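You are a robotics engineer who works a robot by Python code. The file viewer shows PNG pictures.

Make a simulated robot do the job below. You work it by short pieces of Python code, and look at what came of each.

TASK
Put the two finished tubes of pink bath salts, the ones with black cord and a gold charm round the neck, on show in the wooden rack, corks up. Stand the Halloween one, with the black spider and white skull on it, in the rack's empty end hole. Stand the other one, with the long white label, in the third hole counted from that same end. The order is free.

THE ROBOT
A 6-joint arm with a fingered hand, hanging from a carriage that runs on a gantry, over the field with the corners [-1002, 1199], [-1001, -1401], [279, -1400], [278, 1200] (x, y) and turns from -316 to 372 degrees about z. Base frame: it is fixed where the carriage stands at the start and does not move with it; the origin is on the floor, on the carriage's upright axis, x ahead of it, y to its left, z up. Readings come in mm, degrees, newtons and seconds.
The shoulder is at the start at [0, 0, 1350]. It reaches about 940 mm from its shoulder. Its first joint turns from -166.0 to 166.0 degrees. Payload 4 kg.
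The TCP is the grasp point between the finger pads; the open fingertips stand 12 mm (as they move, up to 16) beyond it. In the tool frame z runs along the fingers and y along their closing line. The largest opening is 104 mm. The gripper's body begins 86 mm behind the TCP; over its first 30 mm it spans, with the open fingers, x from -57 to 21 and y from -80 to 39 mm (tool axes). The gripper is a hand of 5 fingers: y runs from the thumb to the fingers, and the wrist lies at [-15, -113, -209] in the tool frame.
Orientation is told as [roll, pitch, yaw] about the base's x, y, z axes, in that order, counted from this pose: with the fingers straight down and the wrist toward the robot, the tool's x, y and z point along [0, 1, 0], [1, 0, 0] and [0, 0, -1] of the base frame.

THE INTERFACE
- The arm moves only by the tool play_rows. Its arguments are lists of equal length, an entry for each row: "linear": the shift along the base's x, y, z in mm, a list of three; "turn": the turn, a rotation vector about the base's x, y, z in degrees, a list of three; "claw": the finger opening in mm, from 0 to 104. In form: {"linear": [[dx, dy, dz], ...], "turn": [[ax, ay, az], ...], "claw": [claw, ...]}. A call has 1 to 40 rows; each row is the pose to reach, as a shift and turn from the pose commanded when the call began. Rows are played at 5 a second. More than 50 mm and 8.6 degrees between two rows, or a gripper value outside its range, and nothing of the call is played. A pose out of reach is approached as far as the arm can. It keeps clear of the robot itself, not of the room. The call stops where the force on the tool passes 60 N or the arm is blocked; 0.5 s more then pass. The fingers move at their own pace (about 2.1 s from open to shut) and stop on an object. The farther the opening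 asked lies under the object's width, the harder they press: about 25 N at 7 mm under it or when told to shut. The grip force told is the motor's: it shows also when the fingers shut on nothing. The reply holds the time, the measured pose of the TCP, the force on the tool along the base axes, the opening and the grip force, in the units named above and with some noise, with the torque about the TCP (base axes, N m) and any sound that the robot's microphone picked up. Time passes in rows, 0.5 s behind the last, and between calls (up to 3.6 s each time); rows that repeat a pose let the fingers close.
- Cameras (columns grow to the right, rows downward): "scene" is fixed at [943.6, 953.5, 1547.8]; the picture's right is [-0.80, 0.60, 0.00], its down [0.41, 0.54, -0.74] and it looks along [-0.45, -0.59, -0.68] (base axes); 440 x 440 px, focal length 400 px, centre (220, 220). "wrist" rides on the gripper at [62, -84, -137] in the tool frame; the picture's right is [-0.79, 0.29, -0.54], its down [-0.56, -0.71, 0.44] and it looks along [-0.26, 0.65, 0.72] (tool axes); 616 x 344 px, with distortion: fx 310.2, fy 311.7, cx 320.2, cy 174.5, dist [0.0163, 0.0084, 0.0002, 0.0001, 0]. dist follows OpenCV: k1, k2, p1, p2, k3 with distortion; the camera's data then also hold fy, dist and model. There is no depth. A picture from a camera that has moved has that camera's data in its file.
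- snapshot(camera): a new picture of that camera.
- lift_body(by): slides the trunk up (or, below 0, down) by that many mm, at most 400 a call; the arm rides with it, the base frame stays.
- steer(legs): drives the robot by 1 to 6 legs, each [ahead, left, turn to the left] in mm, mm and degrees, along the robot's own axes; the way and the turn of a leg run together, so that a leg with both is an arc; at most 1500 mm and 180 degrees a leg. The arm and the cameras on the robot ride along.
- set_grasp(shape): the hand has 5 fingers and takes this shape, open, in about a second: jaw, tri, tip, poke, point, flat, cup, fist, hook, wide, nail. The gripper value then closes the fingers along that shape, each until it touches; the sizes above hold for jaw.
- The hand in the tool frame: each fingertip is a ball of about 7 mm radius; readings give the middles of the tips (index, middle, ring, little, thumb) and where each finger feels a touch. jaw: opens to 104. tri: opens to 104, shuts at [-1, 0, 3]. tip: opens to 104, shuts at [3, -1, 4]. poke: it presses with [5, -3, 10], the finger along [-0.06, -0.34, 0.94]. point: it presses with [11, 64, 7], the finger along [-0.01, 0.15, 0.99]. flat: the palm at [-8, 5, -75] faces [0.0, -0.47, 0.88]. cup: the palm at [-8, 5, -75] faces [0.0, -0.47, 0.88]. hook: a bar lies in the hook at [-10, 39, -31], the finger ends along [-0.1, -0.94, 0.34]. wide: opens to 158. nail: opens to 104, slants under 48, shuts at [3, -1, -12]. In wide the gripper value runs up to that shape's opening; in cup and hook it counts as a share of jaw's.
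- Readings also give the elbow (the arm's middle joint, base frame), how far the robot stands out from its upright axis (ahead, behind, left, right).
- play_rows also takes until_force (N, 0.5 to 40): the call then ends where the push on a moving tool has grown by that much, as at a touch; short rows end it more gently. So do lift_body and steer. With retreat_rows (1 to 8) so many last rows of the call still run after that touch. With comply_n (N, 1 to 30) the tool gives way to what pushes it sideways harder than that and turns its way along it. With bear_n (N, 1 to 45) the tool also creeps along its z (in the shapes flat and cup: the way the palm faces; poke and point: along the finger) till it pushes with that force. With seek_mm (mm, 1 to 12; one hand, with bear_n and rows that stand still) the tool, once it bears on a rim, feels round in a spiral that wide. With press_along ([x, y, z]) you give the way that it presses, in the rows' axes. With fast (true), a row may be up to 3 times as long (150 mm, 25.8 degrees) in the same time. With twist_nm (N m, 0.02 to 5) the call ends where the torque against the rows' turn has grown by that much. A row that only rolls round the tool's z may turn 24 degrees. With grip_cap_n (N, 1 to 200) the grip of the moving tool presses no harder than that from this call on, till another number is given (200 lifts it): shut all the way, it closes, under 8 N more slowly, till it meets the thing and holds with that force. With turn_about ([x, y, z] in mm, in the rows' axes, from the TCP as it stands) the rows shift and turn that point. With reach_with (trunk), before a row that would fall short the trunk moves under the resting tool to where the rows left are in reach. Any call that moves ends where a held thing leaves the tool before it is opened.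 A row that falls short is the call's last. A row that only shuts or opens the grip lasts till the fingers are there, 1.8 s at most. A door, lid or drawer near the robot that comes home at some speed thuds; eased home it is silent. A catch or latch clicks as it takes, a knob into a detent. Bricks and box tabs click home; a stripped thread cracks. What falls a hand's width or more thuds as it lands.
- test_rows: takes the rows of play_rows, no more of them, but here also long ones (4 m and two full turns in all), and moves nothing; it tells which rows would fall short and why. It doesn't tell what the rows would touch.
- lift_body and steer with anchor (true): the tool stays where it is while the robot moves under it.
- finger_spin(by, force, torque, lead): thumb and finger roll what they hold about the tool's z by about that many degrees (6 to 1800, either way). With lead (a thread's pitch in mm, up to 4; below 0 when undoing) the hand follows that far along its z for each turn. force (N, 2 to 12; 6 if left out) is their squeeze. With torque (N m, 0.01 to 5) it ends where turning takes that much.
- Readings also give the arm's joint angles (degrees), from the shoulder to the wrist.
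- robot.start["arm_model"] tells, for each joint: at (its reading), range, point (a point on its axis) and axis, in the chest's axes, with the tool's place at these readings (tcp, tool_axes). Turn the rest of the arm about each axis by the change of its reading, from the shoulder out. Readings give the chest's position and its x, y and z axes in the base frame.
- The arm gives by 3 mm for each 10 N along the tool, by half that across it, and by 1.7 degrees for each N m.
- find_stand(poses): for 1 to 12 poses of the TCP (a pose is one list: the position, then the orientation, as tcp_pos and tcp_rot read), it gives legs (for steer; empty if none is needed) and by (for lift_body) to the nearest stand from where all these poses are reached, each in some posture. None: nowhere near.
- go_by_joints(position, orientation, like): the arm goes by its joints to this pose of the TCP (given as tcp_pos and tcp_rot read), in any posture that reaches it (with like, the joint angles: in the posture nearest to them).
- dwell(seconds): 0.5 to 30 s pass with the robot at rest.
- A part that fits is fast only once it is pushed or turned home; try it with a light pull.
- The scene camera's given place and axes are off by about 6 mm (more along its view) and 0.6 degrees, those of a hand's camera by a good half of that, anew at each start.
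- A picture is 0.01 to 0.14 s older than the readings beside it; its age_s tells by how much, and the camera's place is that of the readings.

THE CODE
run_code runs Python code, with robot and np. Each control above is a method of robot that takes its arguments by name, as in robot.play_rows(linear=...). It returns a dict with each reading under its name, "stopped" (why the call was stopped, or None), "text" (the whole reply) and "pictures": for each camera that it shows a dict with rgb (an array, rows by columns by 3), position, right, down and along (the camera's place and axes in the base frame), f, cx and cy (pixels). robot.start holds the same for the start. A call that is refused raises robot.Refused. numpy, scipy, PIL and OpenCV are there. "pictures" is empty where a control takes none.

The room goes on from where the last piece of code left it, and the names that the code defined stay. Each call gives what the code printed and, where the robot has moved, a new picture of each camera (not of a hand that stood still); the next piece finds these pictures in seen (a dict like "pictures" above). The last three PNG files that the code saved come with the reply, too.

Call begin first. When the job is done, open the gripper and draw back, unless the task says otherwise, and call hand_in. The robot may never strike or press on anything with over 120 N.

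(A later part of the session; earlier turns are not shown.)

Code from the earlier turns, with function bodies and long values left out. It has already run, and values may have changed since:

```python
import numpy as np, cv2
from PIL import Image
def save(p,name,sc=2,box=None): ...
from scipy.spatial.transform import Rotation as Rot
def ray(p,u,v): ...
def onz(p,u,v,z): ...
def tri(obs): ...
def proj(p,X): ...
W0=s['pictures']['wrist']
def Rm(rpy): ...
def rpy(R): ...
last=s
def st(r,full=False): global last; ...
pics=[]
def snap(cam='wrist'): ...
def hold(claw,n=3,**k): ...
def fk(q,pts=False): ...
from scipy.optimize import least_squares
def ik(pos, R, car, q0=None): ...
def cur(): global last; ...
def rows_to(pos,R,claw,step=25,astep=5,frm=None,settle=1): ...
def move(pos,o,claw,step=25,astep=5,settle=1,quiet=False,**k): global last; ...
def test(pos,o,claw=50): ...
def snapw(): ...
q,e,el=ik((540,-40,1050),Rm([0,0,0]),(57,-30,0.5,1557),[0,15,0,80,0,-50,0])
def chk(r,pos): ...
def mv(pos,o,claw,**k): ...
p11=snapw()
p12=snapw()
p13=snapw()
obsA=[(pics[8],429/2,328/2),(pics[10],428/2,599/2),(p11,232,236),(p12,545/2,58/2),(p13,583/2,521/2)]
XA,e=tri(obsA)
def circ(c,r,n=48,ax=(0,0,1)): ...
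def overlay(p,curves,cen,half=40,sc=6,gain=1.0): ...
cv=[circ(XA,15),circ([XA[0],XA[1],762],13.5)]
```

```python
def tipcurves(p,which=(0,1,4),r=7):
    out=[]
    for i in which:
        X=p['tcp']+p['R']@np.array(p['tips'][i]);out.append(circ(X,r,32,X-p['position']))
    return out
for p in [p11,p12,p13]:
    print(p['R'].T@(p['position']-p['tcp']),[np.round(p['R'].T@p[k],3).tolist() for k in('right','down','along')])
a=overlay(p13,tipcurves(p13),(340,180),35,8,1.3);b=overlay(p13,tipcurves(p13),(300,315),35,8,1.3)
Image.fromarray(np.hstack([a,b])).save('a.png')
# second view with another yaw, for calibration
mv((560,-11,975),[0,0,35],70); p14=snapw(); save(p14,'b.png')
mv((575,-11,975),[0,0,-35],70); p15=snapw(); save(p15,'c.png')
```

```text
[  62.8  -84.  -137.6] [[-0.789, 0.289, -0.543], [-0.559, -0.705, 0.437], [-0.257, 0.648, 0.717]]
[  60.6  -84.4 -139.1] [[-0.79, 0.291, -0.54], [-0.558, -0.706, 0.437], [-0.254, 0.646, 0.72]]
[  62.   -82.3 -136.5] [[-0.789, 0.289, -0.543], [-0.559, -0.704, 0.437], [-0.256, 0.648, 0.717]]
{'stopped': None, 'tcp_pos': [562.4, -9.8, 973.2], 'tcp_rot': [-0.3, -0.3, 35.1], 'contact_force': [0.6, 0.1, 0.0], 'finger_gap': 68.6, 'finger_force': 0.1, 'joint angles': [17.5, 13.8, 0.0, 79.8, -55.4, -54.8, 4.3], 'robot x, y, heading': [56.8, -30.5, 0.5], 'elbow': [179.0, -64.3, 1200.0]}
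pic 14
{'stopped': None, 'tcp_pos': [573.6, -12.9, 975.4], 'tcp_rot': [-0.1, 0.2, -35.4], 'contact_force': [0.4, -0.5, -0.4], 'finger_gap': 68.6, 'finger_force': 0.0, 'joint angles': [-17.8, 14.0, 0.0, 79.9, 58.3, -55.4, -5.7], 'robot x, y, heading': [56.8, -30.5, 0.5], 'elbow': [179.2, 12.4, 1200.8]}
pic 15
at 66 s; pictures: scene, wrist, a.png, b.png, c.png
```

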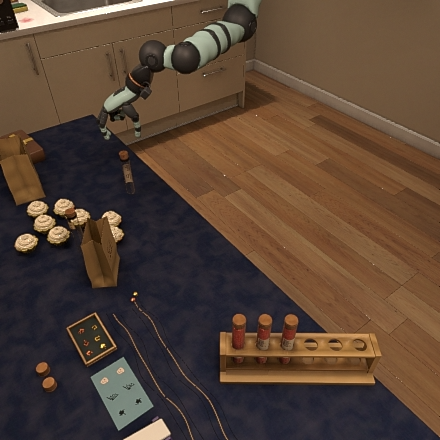

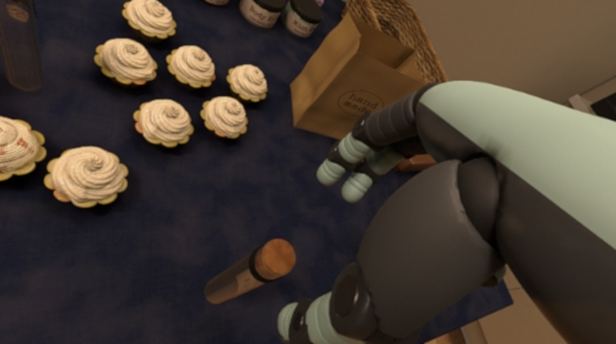

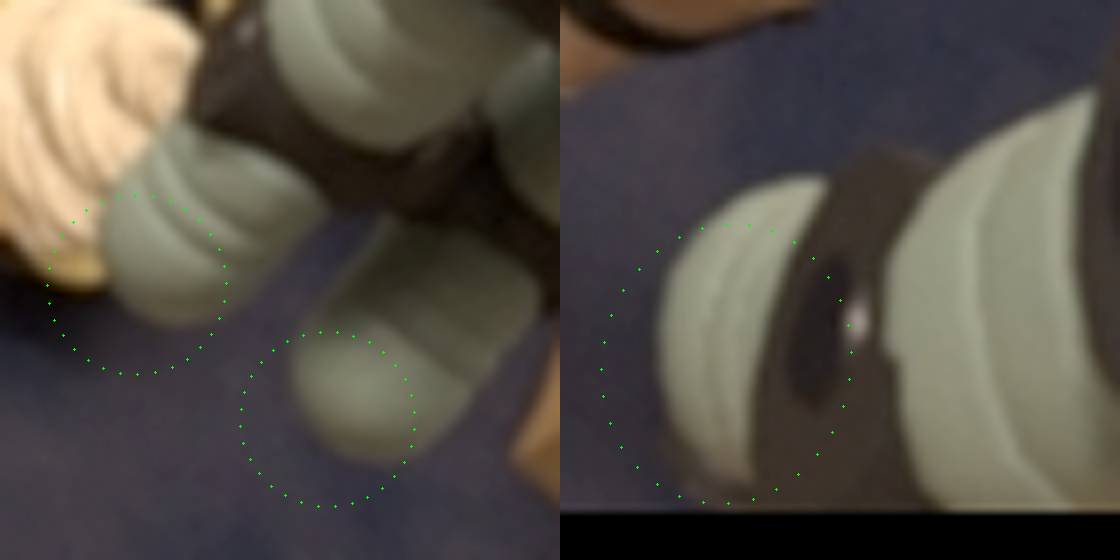

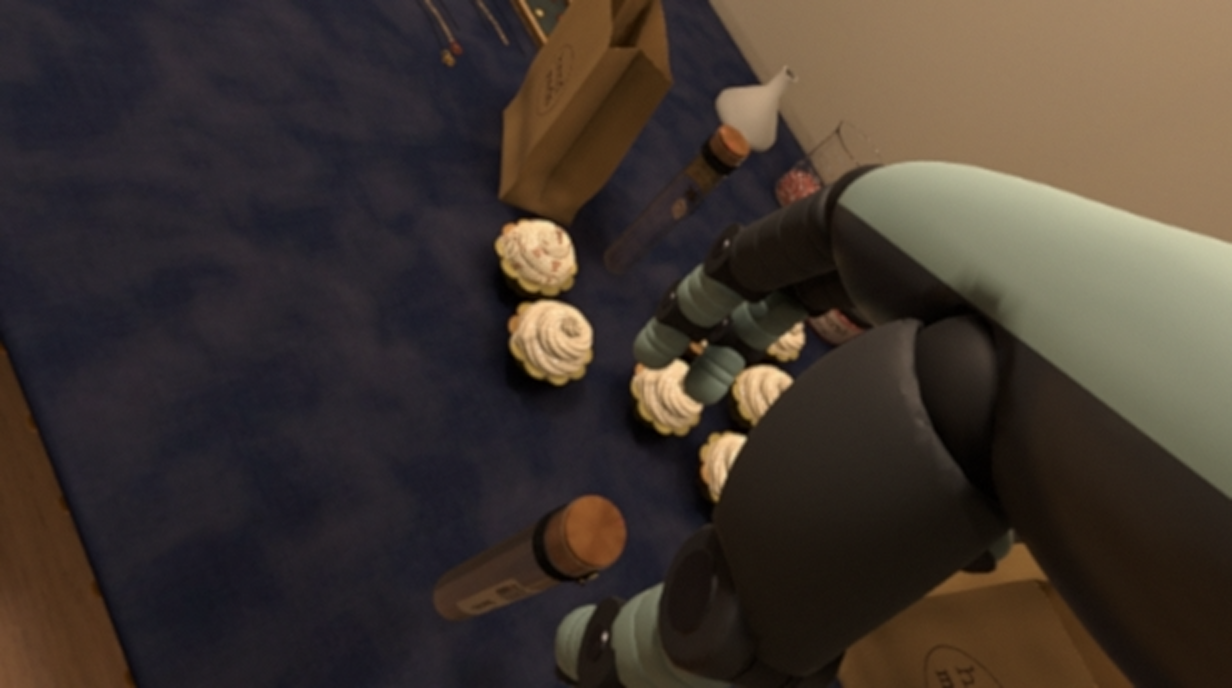

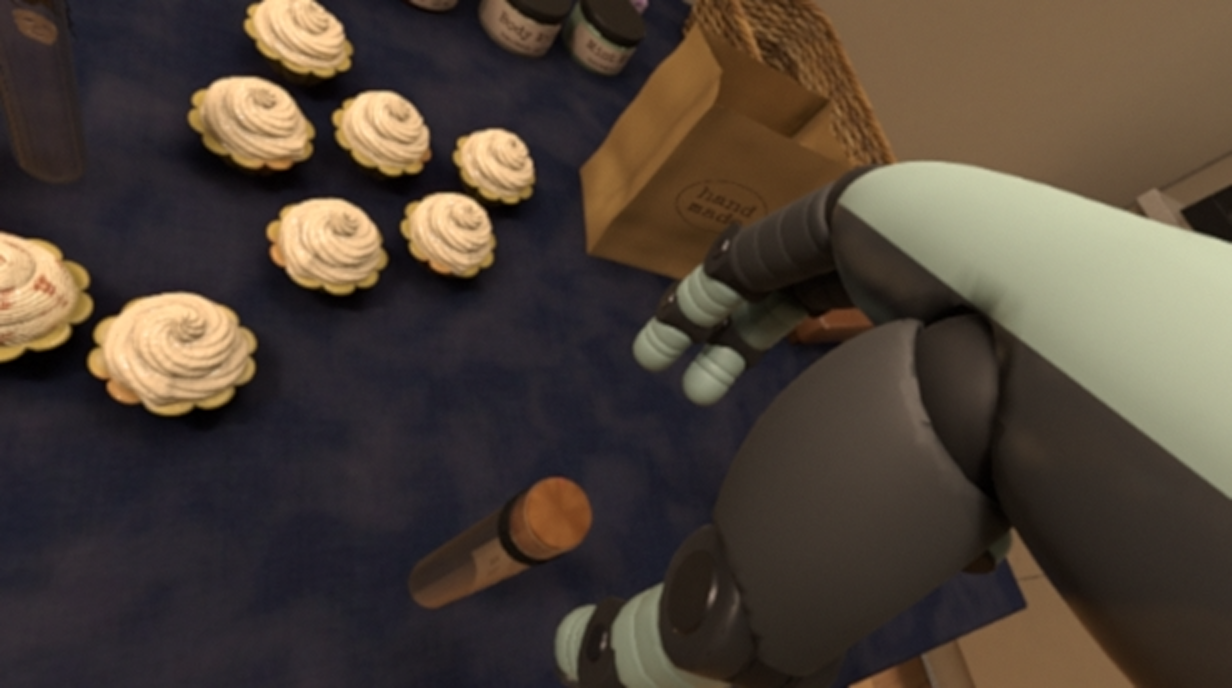

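```python
r=robot.snapshot(camera='wrist');print(r.keys(),r['text'])
for i in range(4):
    r=robot.dwell(seconds=0.5);q=robot.snapshot(camera='wrist')['pictures']['wrist']
    R=Rm(r['tcp_rot']);print(r['tcp_pos'],r['tcp_rot'],q['position'],np.round(R.T@(q['position']-r['tcp_pos']),2),[np.round(R.T@q[k],4).tolist() for k in('right','down','along')])
last=r
sets=[pics[8],pics[10],p11,p12,p13,p14,p15]
cs=[(429/2,328/2),(428/2,599/2),(232,236),(545/2,58/2),(583/2,521/2),(594/2,532/2),(558/2,512/2)]
ims=[overlay(p,[],(round(c[0]),round(c[1])),25,8,1.3) for p,c in zip(sets,cs)]
print([(round(c[0])-25,round(c[1])-25) for c in cs])
ims.append(np.zeros_like(ims[0]))
Image.fromarray(np.vstack([np.hstack(ims[:4]),np.hstack(ims[4:])])).save('a.png')
```

```text
dict_keys(['stopped', 'text', 'taken', 'pictures']) taken
[573.7, -12.8, 975.4] [-0.1, 0.2, -35.4] [ 541.7   87.8 1112.3] [  63.2  -84.8 -136.7] [[-0.7881, 0.2902, -0.5428], [-0.5598, -0.7045, 0.4362], [-0.2557, 0.6476, 0.7176]]
[573.7, -12.8, 975.4] [-0.1, 0.2, -35.4] [ 541.6   87.7 1112.3] [  63.1  -84.9 -136.7] [[-0.7881, 0.2903, -0.5427], [-0.5599, -0.7044, 0.4362], [-0.2557, 0.6477, 0.7176]]
[573.7, -12.8, 975.3] [-0.1, 0.2, -35.4] [ 541.6   87.7 1112.3] [  63.1  -84.9 -136.8] [[-0.7881, 0.2903, -0.5427], [-0.5599, -0.7044, 0.4362], [-0.2557, 0.6477, 0.7177]]
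[573.7, -12.8, 975.3] [-0.1, 0.2, -35.4] [ 541.6   87.7 1112.3] [  63.1  -84.9 -136.8] [[-0.7881, 0.2903, -0.5427], [-0.5599, -0.7044, 0.4362], [-0.2557, 0.6477, 0.7177]]
[(189, 139), (189, 275), (207, 211), (247, 4), (267, 235), (272, 241), (254, 231)]
at 68 s; pictures: scene, wrist, a.png
```

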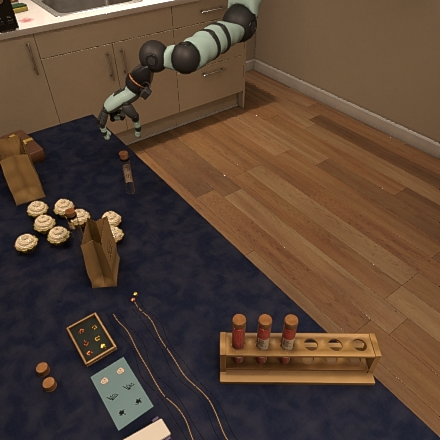

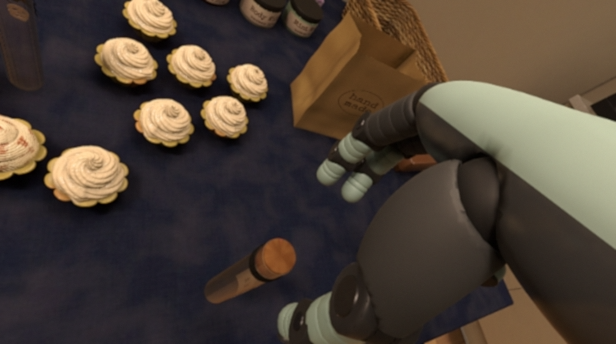

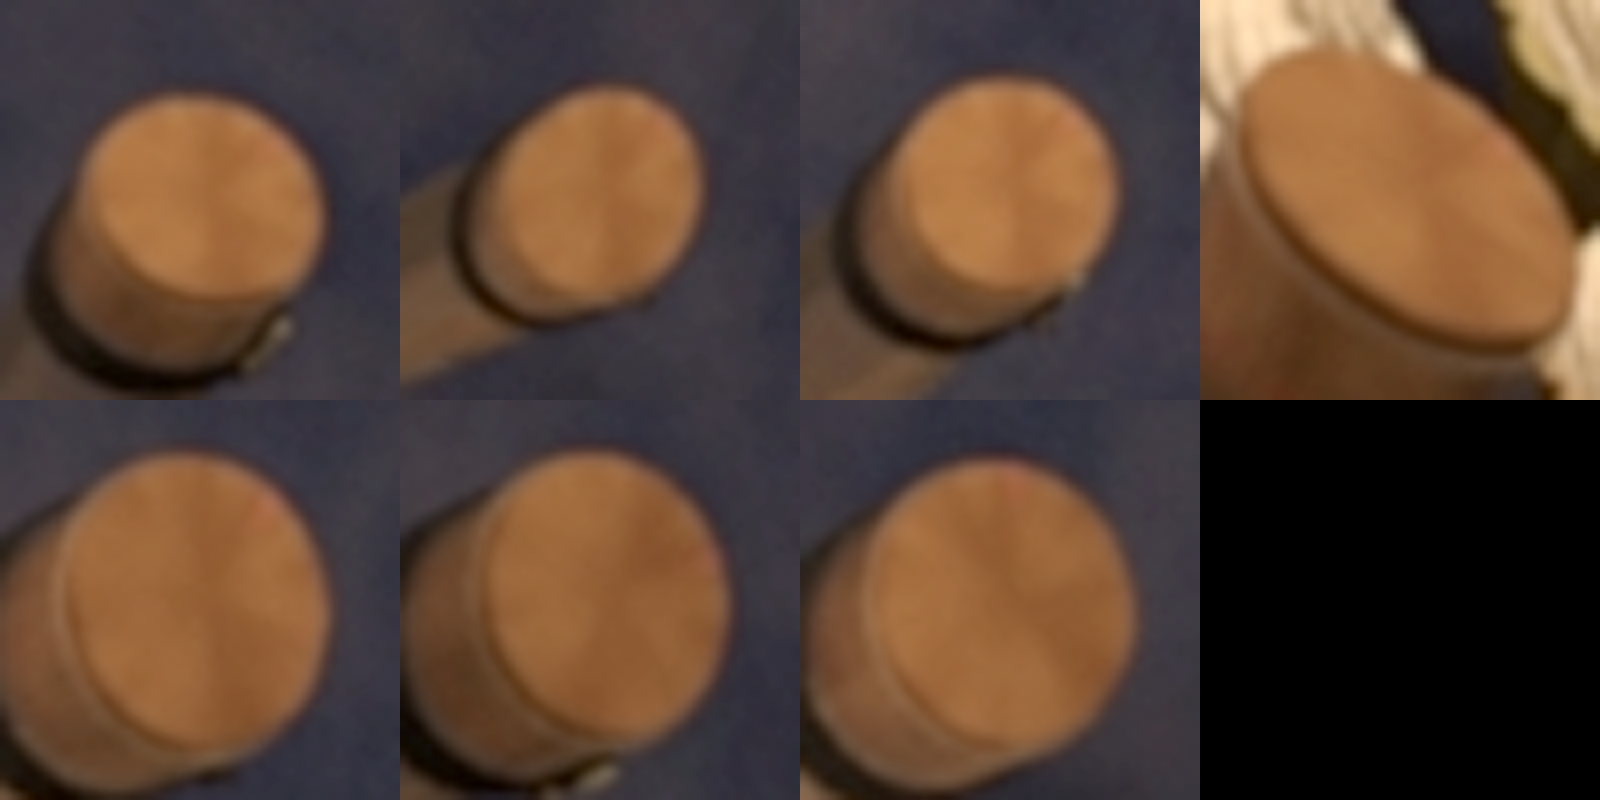

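```python
org=[(189, 139), (189, 275), (207, 211), (247, 4), (267, 235), (272, 241), (254, 231)]
cc=[(206,195),(204,193),(210,184),(209,193),(200,201),(207,196),(206,202)]
obsA=[(p,o[0]+c[0]/8,o[1]+c[1]/8) for p,o,c in zip(sets,org,cc)]
print(tri(obsA))
sift=cv2.SIFT_create(contrastThreshold=0.02)
mask=np.full((344,616),255,np.uint8)
cv2.fillPoly(mask,[np.array([(300,150),(410,70),(616,90),(616,344),(265,344),(265,290),(330,250),(300,210)])],0)
def feats(p):
    g=cv2.cvtColor((255*(p['rgb']/255.)**0.7).astype(np.uint8),cv2.COLOR_RGB2GRAY)
    g=cv2.resize(g,None,fx=2,fy=2,interpolation=cv2.INTER_CUBIC)
    k,d=sift.detectAndCompute(g,cv2.resize(mask,None,fx=2,fy=2,interpolation=cv2.INTER_NEAREST))
    return np.array([(np.array(x.pt)+0.25)/2 for x in k]),d
def tracks(views):
    F=[feats(p) for p in views];bf=cv2.BFMatcher();T=[]
    for i in range(len(views)):
        for j in range(i+1,len(views)):
            if np.linalg.norm(views[i]['position']-views[j]['position'])<30: continue
            n=0
            for a,b in bf.knnMatch(F[i][1],F[j][1],k=2):
                if a.distance<0.7*b.distance:
                    u,v=F[i][0][a.queryIdx],F[j][0][a.trainIdx]
                    X,e=tri([(views[i],*u),(views[j],*v)])
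                    if max(e)<4 and 740<X[2]<950: T.append(([(i,u),(j,v)],X));n+=1
    return T
views=sets+[pics[0],pics[1],W0]
T=tracks(views);print(len(T))
def adj(p,x,dv=None):
    # x: shift (cam axes) and turn (cam axes, deg)
    C=np.array([p['right'],p['down'],p['along']]).T
    q=dict(p);t=x[:3]+(0 if dv is None else dv[:3]);w=x[3:6]+(0 if dv is None else dv[3:])
    q['position']=p['position']+C@t
    C2=C@Rot.from_rotvec(w,degrees=True).as_matrix()
    q['right'],q['down'],q['along']=C2.T
    return q
def und(p,u):
    K=np.array([[p['f'],0,p['cx']],[0,p['fy'],p['cy']],[0,0,1]])
    return np.r_[cv2.undistortPoints(np.array([[u]],float),K,np.array(p['dist'],float))[0,0],1]
def ba(views,T,manual):
    I=np.array([t[0][0][0] for t in T]);J=np.array([t[0][1][0] for t in T])
    U=np.array([und(views[0],t[0][0][1]) for t in T]);V=np.array([und(views[0],t[0][1][1]) for t in T])
    n=len(views)
    def f(z):
        x=z[:6];dv=z[6:6+6*n].reshape(n,6);Xs=z[6+6*n:].reshape(-1,3)
        vs=[adj(p,x,d) for p,d in zip(views,dv)]
        C=np.array([[v['right'],v['down'],v['along']] for v in vs]);O=np.array([v['position'] for v in vs])
        a=np.einsum('ni,nij->nj',U,C[I]);b=np.einsum('ni,nij->nj',V,C[J]);t=O[J]-O[I]
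        na=np.cross(t,a);nb=np.cross(t,b)
        e=np.einsum('ni,ni->n',na,b)/np.sqrt((na**2).sum(1)+(nb**2).sum(1))*310/0.5
        m=[(proj(vs[i],X)-u)/0.4 for X,ob in zip(Xs,manual) for i,u in ob]
        return np.r_[e,np.ravel(m),x[:3]/3,x[3:]/0.35,(dv[:,:3]/0.8).ravel(),(dv[:,3:]/0.12).ravel()]
    X0=[tri([(views[i],*u) for i,u in ob])[0] for ob in manual]
    o=least_squares(f,np.r_[np.zeros(6+6*n),np.ravel(X0)],loss='soft_l1',f_scale=1.5)
    cov=np.linalg.inv(o.jac.T@o.jac)
    return o.x[:6],np.sqrt(np.diag(cov))[:6],o.x[6:6+6*n].reshape(n,6),o.x[6+6*n:].reshape(-1,3),np.median(abs(o.fun[:len(T)]))*0.5
np.set_printoptions(precision=2,suppress=True)
man=[[(i,np.array(o[1:])) for i,o in enumerate(obsA)]]
res=ba(views,T,man);print(*res,sep='\n')
```

```text
(array([578.5, -18.8, 918. ]), [1.6, 0.6, 0.6, 0.3, 1.2, 1.3, 0.9])
1258
[-1.67 -2.79  0.2  -0.17  0.12  0.01]
[2.01 1.82 2.41 0.14 0.15 0.15]
[[ 0.26 -0.55 -0.54  0.15 -0.03  0.11]
 [ 0.66 -0.68 -1.4   0.1  -0.05 -0.01]
 [ 0.27  0.03  0.48 -0.02  0.01 -0.04]
 [ 0.11 -0.31  0.77 -0.14 -0.08  0.11]
 [-0.86  0.53 -0.33  0.   -0.03 -0.05]
 [-0.48  0.26 -0.19 -0.06  0.07  0.01]
 [-0.18  0.36  0.22 -0.08  0.   -0.05]
 [ 0.09 -0.23  0.13  0.06 -0.    0.  ]
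 [-0.14 -0.05  0.1   0.02  0.13 -0.02]
 [ 0.05  0.4   0.4  -0.04  0.02 -0.04]]
[[579.72 -16.77 917.9 ]]
0.18842081362768065
at 68 s; pictures: none, as the robot has not moved
```

```python
mv((575,-11,1020),[0,0,0],70)
st(robot.steer(legs=[[160,140,0]]))
mv((735,110,1010),[0,0,0],70); p16=snapw(); save(p16,'a.png')
mv((735,60,975),[0,0,0],70); p17=snapw(); save(p17,'b.png')
mv((790,140,985),[0,0,-30],70); p18=snapw()
mv((790,140,985),[0,0,30],70); p19=snapw()
mv((790,140,975),[0,0,0],70); p20=snapw(); save(p20,'c.png')
```

```text
{'stopped': None, 'tcp_pos': [576.0, -10.0, 1019.0], 'tcp_rot': [-0.1, -0.1, -0.1], 'contact_force': [-0.3, -0.6, -1.1], 'finger_gap': 68.6, 'finger_force': 0.0, 'joint angles': [0.1, 6.6, 0.0, 96.9, 0.8, -66.5, -0.4], 'robot x, y, heading': [56.8, -30.5, 0.5], 'elbow': [135.8, -26.5, 1188.1]}
{'stopped': None, 'tcp_pos': [727.8, 128.9, 1019.1], 'tcp_rot': [0.0, 0.0, -0.2], 'contact_force': [-0.4, 0.6, 0.6], 'finger_gap': 68.6, 'finger_force': 0.1, 'joint angles': [0.1, 6.6, 0.0, 96.9, 0.8, -66.5, -0.3], 'robot x, y, heading': [207.2, 113.0, 0.7], 'elbow': [290.5, 112.7, 1188.7]}
{'stopped': None, 'tcp_pos': [735.7, 110.1, 1009.8], 'tcp_rot': [0.0, -0.1, -0.2], 'contact_force': [0.6, 0.4, -0.8], 'finger_gap': 68.6, 'finger_force': 0.1, 'joint angles': [3.8, 7.5, 0.0, 94.2, -4.5, -64.6, 1.5], 'robot x, y, heading': [207.5, 113.4, 0.7], 'elbow': [298.3, 108.5, 1187.2]}
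pic 16
{'stopped': None, 'tcp_pos': [734.1, 59.8, 974.3], 'tcp_rot': [0.0, 0.0, 0.4], 'contact_force': [0.0, -0.4, -0.3], 'finger_gap': 68.6, 'finger_force': 0.0, 'joint angles': [12.8, 8.2, 0.0, 87.1, -14.5, -58.2, 2.2], 'robot x, y, heading': [207.5, 113.4, 0.7], 'elbow': [301.1, 95.5, 1190.9]}
pic 17
{'stopped': None, 'tcp_pos': [791.4, 139.5, 985.3], 'tcp_rot': [0.2, 0.0, -30.0], 'contact_force': [0.1, 0.1, 0.3], 'finger_gap': 68.6, 'finger_force': 0.1, 'joint angles': [-14.7, 22.0, 0.0, 69.7, 46.6, -54.1, -1.7], 'robot x, y, heading': [207.5, 113.4, 0.7], 'elbow': [380.5, 161.6, 1223.4]}
pic 18
{'stopped': None, 'tcp_pos': [789.2, 141.1, 984.1], 'tcp_rot': [-0.3, 0.2, 29.9], 'contact_force': [0.1, 0.5, -0.9], 'finger_gap': 68.6, 'finger_force': 0.0, 'joint angles': [11.2, 22.8, 0.0, 68.3, -41.0, -54.0, 0.7], 'robot x, y, heading': [207.5, 113.4, 0.7], 'elbow': [386.9, 78.5, 1226.3]}
pic 19
{'stopped': None, 'tcp_pos': [791.2, 139.9, 976.6], 'tcp_rot': [0.0, -0.3, 0.1], 'contact_force': [-0.4, -0.4, 0.5], 'finger_gap': 68.6, 'finger_force': 0.0, 'joint angles': [-1.1, 16.0, 0.0, 76.8, 1.7, -55.5, -0.1], 'robot x, y, heading': [207.5, 113.3, 0.7], 'elbow': [352.9, 115.1, 1205.6]}
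pic 20
at 81 s; pictures: scene, wrist, a.png, b.png, c.png
```

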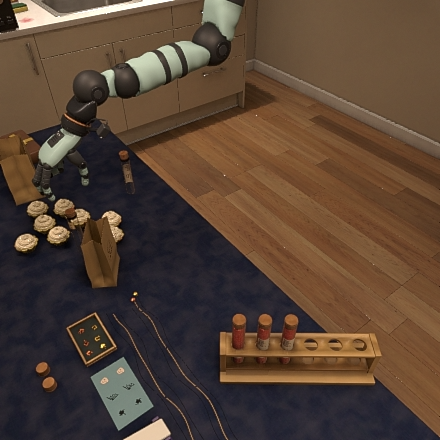

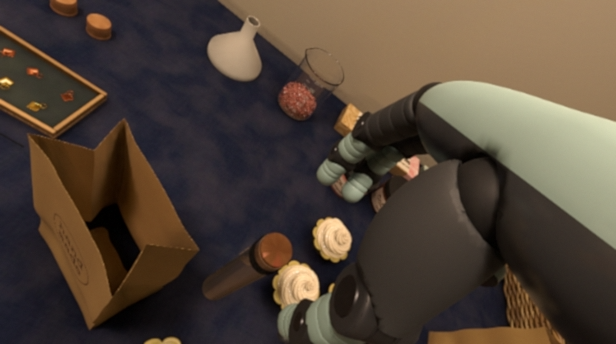

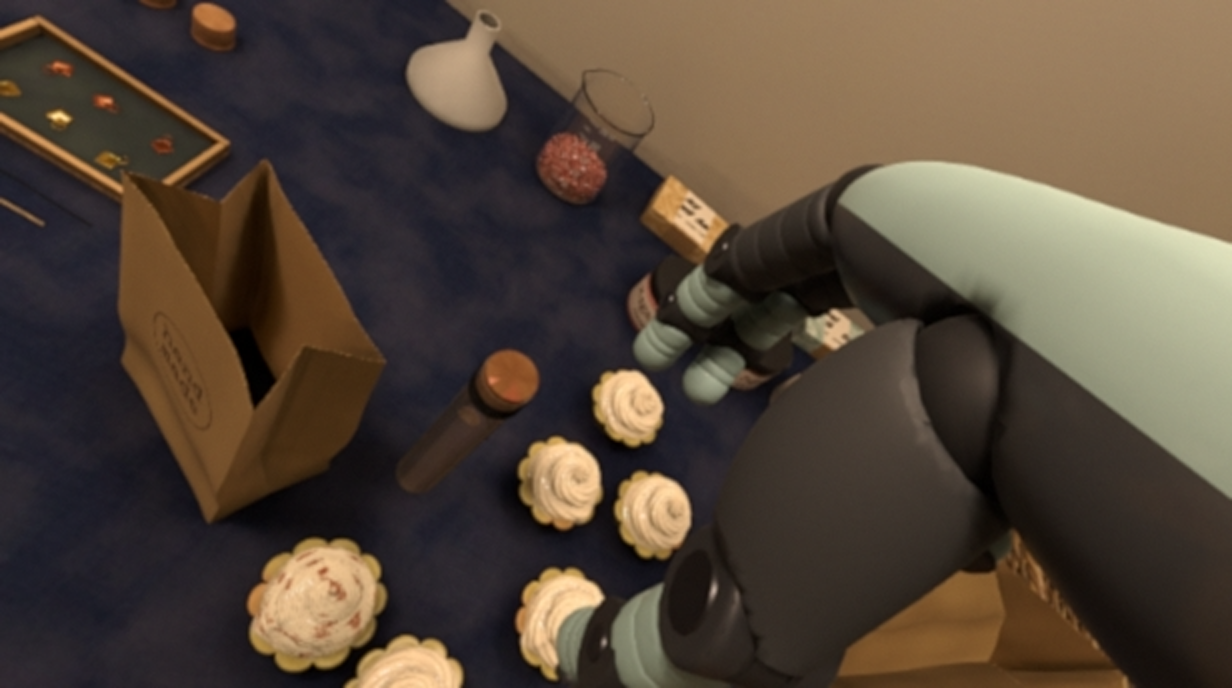

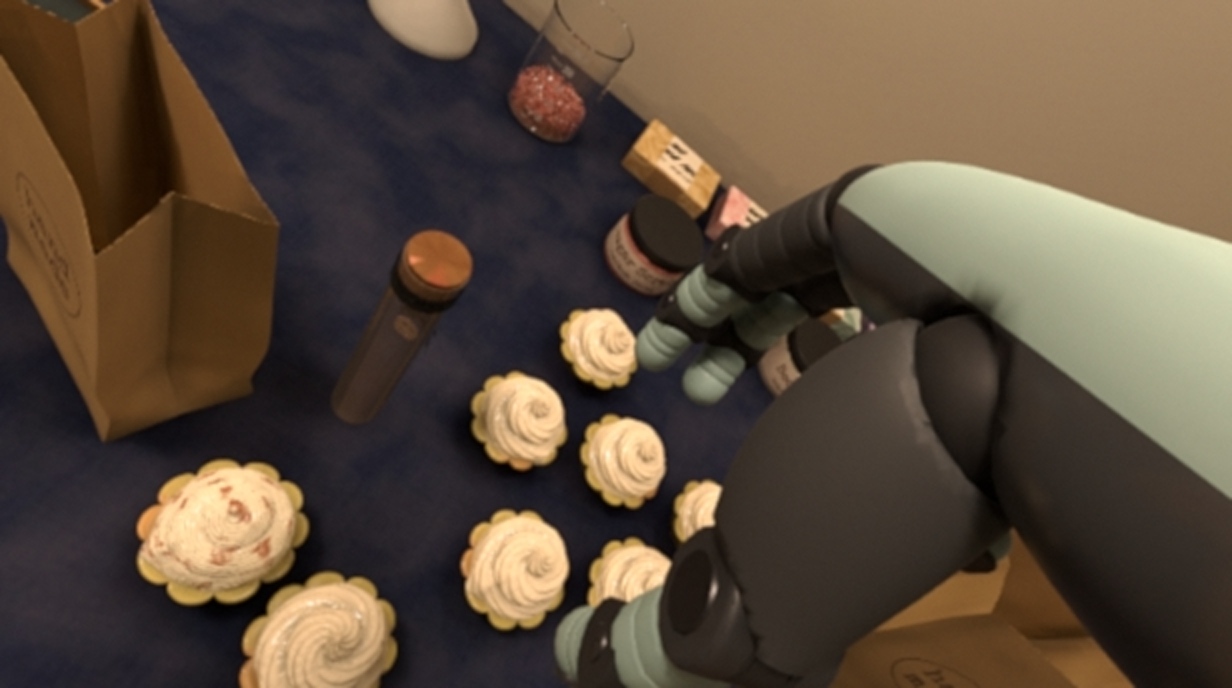

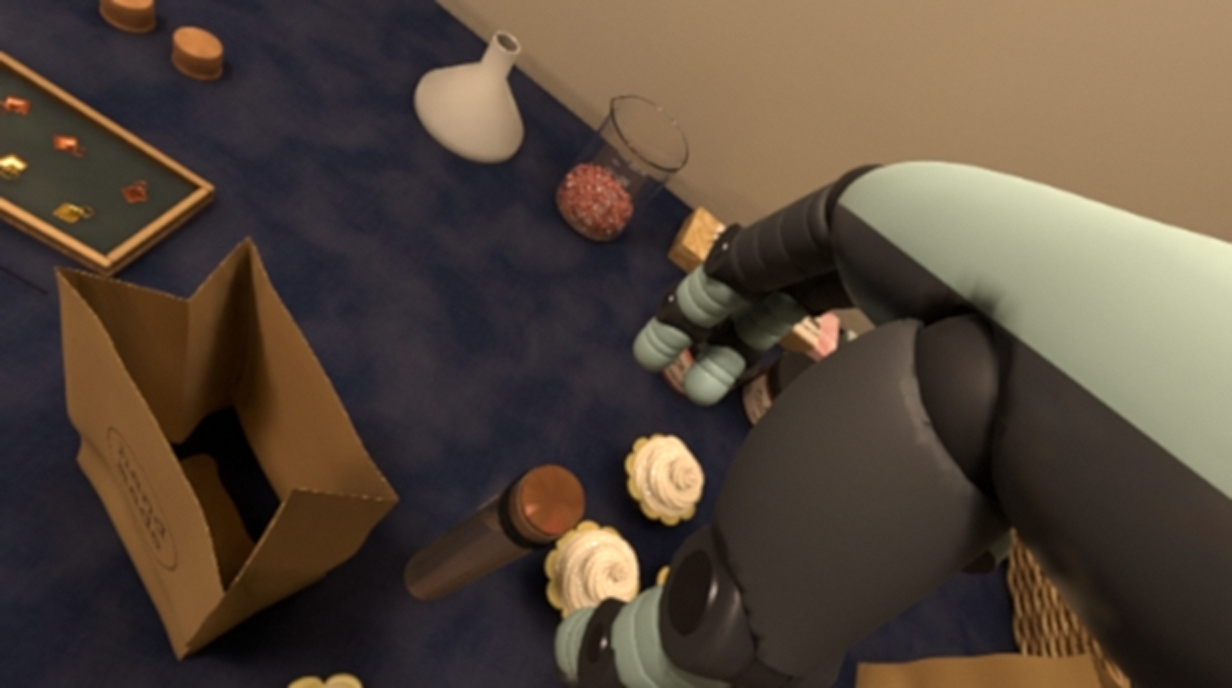

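```python
XB,e=tri([(p16,511/2,378/2),(p17,439/2,260/2),(p20,551/2,500/2)]);print(XB,e)
for n,o in dict(c1=[(385,362),(279,226),(398,499)],c2=[(254,408),(96,253),(224,592)],crease=[(304,346),(171,193),(291,489)]).items():
    print(n,tri([(p,u/2,v/2) for p,(u,v) in zip([p16,p17,p20],o)]))
setsB=[p16,p17,p18,p19,p20,pics[10],p14,p11]
cs=[proj(p,XB) for p in setsB]
ims=[overlay(p,[],(round(c[0]),round(c[1])),25,8,1.3) for p,c in zip(setsB,cs)]
orgB=[(round(c[0])-25,round(c[1])-25) for c in cs];print(orgB)
Image.fromarray(np.vstack([np.hstack(ims[:4]),np.hstack(ims[4:])])).save('a.png')
save((255*(p18['rgb']/255.)**(1/1.6)).astype(np.uint8),'b.png',6,(160,200,320,320))
save((255*(p17['rgb']/255.)**(1/1.6)).astype(np.uint8),'c.png',6,(140,100,260,220))
```

```text
[802.97 139.87 916.52] [0.6, 0.3, 0.6]
c1 (array([777.48, 185.29, 916.02]), [0.2, 0.6, 0.8])
c2 (array([736.56, 209.26, 917.87]), [0.1, 0.4, 0.5])
crease (array([765.36, 211.46, 917.  ]), [0.4, 0.5, 0.5])
[(231, 163), (195, 105), (240, 226), (254, 234), (250, 226), (170, 59), (342, 48), (184, -6)]
at 81 s; pictures: a.png, b.png, c.png
```

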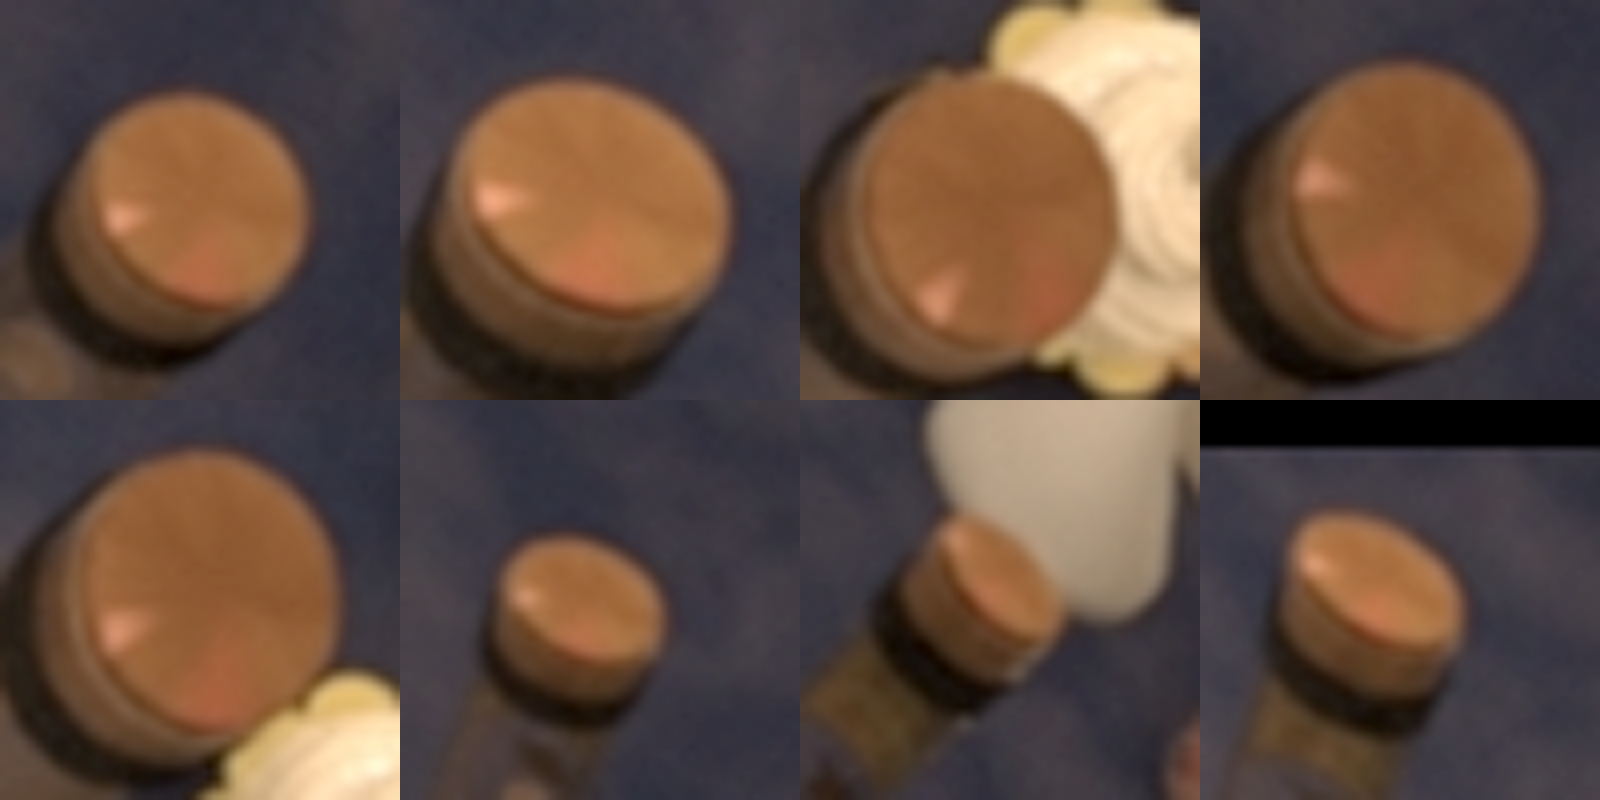

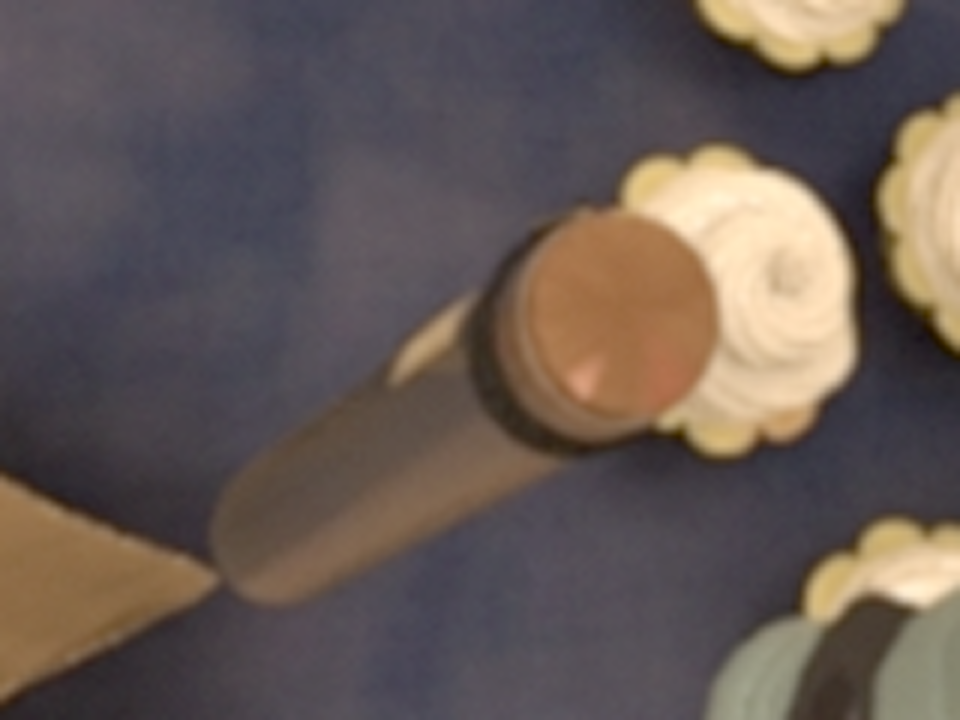

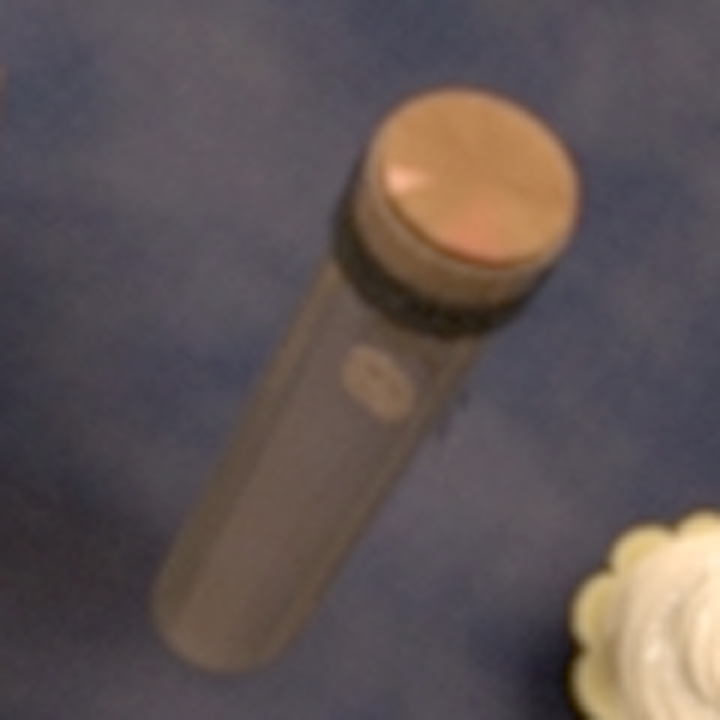

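```python
np.set_printoptions(precision=1,suppress=True)
for car in [(270,1190,-60,1560),(270,1100,-50,1560)]:
  for yaw in [-100,-110]:
    for z in [895,950,1000,1030]:
        print(car,yaw,z,*ik((554,730,z),Rm([0,0,yaw]),car,[-15,20,0,60,60,-50,10]))
for car in [(200,330,50,1560)]:
  for yaw in [53,20,80]:
    for z in [895,1000,1060]:
        print(car,yaw,z,*ik((554,730,z),Rm([0,0,yaw]),car,[0,15,0,80,0,-50,0]))
mv((740,110,1040),[0,0,0],70)
st(robot.steer(legs=[[-200,200,0],[0,350,0]]))
p21=snapw();save(p21,'a.png')
```

```text
(270, 1190, -60, 1560) -100 895 [-16.8  20.2   0.   54.5  43.6 -43.1  17.6] 0.0 [ 390.4 1076.8 1220.3]
(270, 1190, -60, 1560) -100 950 [-18.   18.9   0.   67.2  53.9 -50.8   5.2] 0.0 [ 386.7 1084.7 1216.5]
(270, 1190, -60, 1560) -100 1000 [-19.   20.1   0.   75.4  65.8 -55.6  -8.4] 0.0 [ 394.1 1082.1 1219.9]
(270, 1190, -60, 1560) -100 1030 [-19.5  21.8   0.   79.2  74.2 -57.4 -17.8] 0.0 [ 402.8 1076.6 1225. ]
(270, 1190, -60, 1560) -110 895 [-19.   25.2   0.   45.8  50.5 -43.3  24.6] 0.0 [ 416.4 1062.8 1235.8]
(270, 1190, -60, 1560) -110 950 [-20.1  23.5   0.   59.7  62.2 -50.2  10.1] 0.0 [ 411.3 1071.8 1230.2]
(270, 1190, -60, 1560) -110 1000 [-20.9  24.6   0.   68.1  74.4 -53.8  -4.4] 0.0 [ 418.  1069.6 1233.9]
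(270, 1190, -60, 1560) -110 1030 [-21.2  26.2   0.   72.1  82.3 -54.9 -13.8] 0.0 [ 425.5 1064.7 1239.3]
(270, 1100, -50, 1560) -100 895 [-18.2  10.2   0.   68.7  56.3 -47.8  15.4] 0.0 [ 358.  1045.5 1196.7]
(270, 1100, -50, 1560) -100 950 [-19.5  10.5   0.   79.4  69.3 -53.    0.1] 0.0 [ 360.6 1046.5 1197.2]
(270, 1100, -50, 1560) -100 1000 [-20.1  12.9   0.   87.1  83.7 -55.3 -16.6] 0.0 [ 374.6 1039.9 1202. ]
(270, 1100, -50, 1560) -100 1030 [-19.2  11.6   0.   93.3  84.  -56.1 -20.4] 14.7 [ 366.7 1042.4 1199.4]
(270, 1100, -50, 1560) -110 895 [-20.2  14.9   0.   61.6  64.2 -48.8  20.5] 0.0 [ 385.2 1033.9 1206.4]
(270, 1100, -50, 1560) -110 950 [-21.1  15.2   0.   72.5  78.1 -52.6   3.7] 0.0 [ 387.9 1034.8 1207.1]
(270, 1100, -50, 1560) -110 1000 [-20.3  14.2   0.   83.   84.  -53.9  -7.3] 15.8 [ 381.4 1036.3 1204.7]
(270, 1100, -50, 1560) -110 1030 [-19.4  12.4   0.   90.   84.  -54.4 -11. ] 31.2 [ 370.8 1040.4 1200.9]
(200, 330, 50, 1560) 53 895 [  6.1  11.4   0.   68.3  -7.5 -42.8  -2.2] 0.0 [ 280.1  407.  1198.9]
(200, 330, 50, 1560) 53 1000 [  7.1   9.4   0.   89.7 -13.  -61.9   3.4] 0.0 [ 272.1  396.9 1195.3]
(200, 330, 50, 1560) 53 1060 [  8.9  11.2   0.   98.3 -23.4 -71.7  12.7] 0.0 [ 282.7  402.  1198.5]
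(200, 330, 50, 1560) 20 895 [ -9.5  14.3   0.   63.9  31.8 -43.4  10.3] 0.0 [ 265.6  441.1 1205. ]
(200, 330, 50, 1560) 20 1000 [-12.1  14.    0.   84.2  50.9 -58.7 -10.6] 0.0 [ 259.6  442.4 1204.3]
(200, 330, 50, 1560) 20 1060 [-13.9  18.3   0.   90.9  70.7 -63.8 -31.2] 0.0 [ 267.8  468.1 1215. ]
(200, 330, 50, 1560) 80 895 [ 16.6  19.1   0.   56.6 -36.1 -42.2 -14. ] 0.0 [ 332.2  417.2 1217. ]
(200, 330, 50, 1560) 80 1000 [ 19.   18.4   0.   77.8 -56.  -56.8   8.6] 0.0 [ 332.2  409.5 1215.2]
(200, 330, 50, 1560) 80 1060 [ 20.3  22.4   0.   84.7 -73.9 -61.2  27.9] 0.0 [ 354.5  418.1 1226.7]
{'stopped': None, 'tcp_pos': [738.4, 109.9, 1039.6], 'tcp_rot': [0.2, -0.1, 0.2], 'contact_force': [-0.3, -0.1, 0.1], 'finger_gap': 68.6, 'finger_force': 0.2, 'joint angles': [4.7, 8.7, 0.0, 98.1, -7.9, -69.6, 4.1], 'robot x, y, heading': [207.5, 113.4, 0.7], 'elbow': [305.2, 106.2, 1187.3]}
{'stopped': None, 'tcp_pos': [530.4, 656.0, 1039.9], 'tcp_rot': [0.2, 0.0, 0.2], 'contact_force': [-0.3, 0.1, 0.3], 'finger_gap': 68.6, 'finger_force': 0.2, 'joint angles': [4.7, 8.7, 0.0, 98.1, -7.9, -69.7, 4.1], 'robot x, y, heading': [2.7, 656.3, 0.9], 'elbow': [96.3, 651.2, 1190.1]}
pic 21
at 86 s; pictures: scene, wrist, a.png
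```

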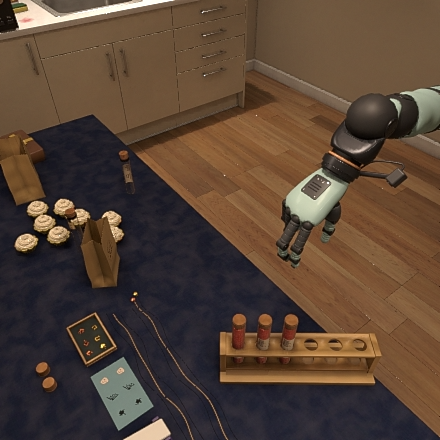

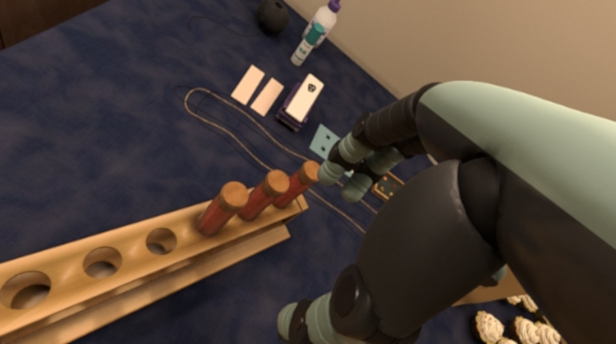

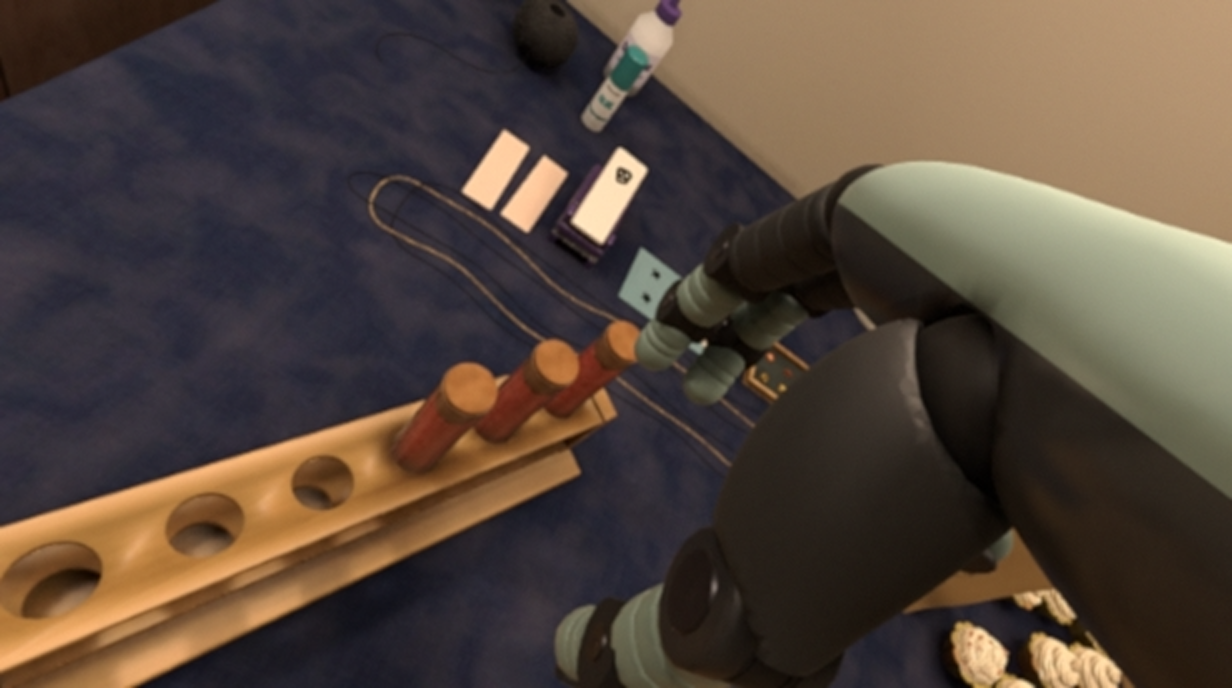

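```python
mv((510,720,1000),[0,0,0],70); p22=snapw(); save(p22,'a.png')
mv((520,740,990),[0,0,35],70); p23=snapw(); save(p23,'b.png')
mv((540,740,990),[0,0,0],70)
mv((540,700,990),[0,0,-30],70); p24=snapw(); save(p24,'c.png')
```

```text
{'stopped': None, 'tcp_pos': [508.2, 719.3, 999.3], 'tcp_rot': [0.2, 0.0, 0.2], 'contact_force': [-0.1, 0.3, 0.4], 'finger_gap': 68.6, 'finger_force': 0.0, 'joint angles': [-8.0, 5.1, 0.0, 95.4, 11.0, -63.4, -3.0], 'robot x, y, heading': [4.9, 657.8, 0.5], 'elbow': [72.9, 671.9, 1186.6]}
pic 22
{'stopped': None, 'tcp_pos': [521.6, 741.0, 991.5], 'tcp_rot': [-0.2, 0.1, 34.7], 'contact_force': [-0.9, 0.9, 0.1], 'finger_gap': 68.6, 'finger_force': 0.1, 'joint angles': [7.8, 14.5, 0.0, 82.2, -48.8, -57.8, 8.2], 'robot x, y, heading': [4.9, 657.8, 0.5], 'elbow': [131.3, 643.2, 1202.7]}
pic 23
{'stopped': None, 'tcp_pos': [539.5, 740.3, 988.9], 'tcp_rot': [0.0, -0.2, 0.0], 'contact_force': [0.0, 0.0, 0.9], 'finger_gap': 68.6, 'finger_force': 0.1, 'joint angles': [-10.5, 10.2, 0.0, 87.0, 13.4, -60.0, -2.7], 'robot x, y, heading': [4.9, 657.8, 0.5], 'elbow': [105.0, 679.7, 1195.7]}
{'stopped': None, 'tcp_pos': [540.3, 700.9, 989.8], 'tcp_rot': [0.0, 0.2, -30.0], 'contact_force': [-0.5, -0.4, 0.3], 'finger_gap': 68.6, 'finger_force': 0.1, 'joint angles': [-18.9, 16.6, 0.0, 79.1, 55.9, -56.6, -7.9], 'robot x, y, heading': [4.9, 657.8, 0.5], 'elbow': [139.5, 709.6, 1210.9]}
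pic 24
at 93 s; pictures: scene, wrist, a.png, b.png, c.png
```

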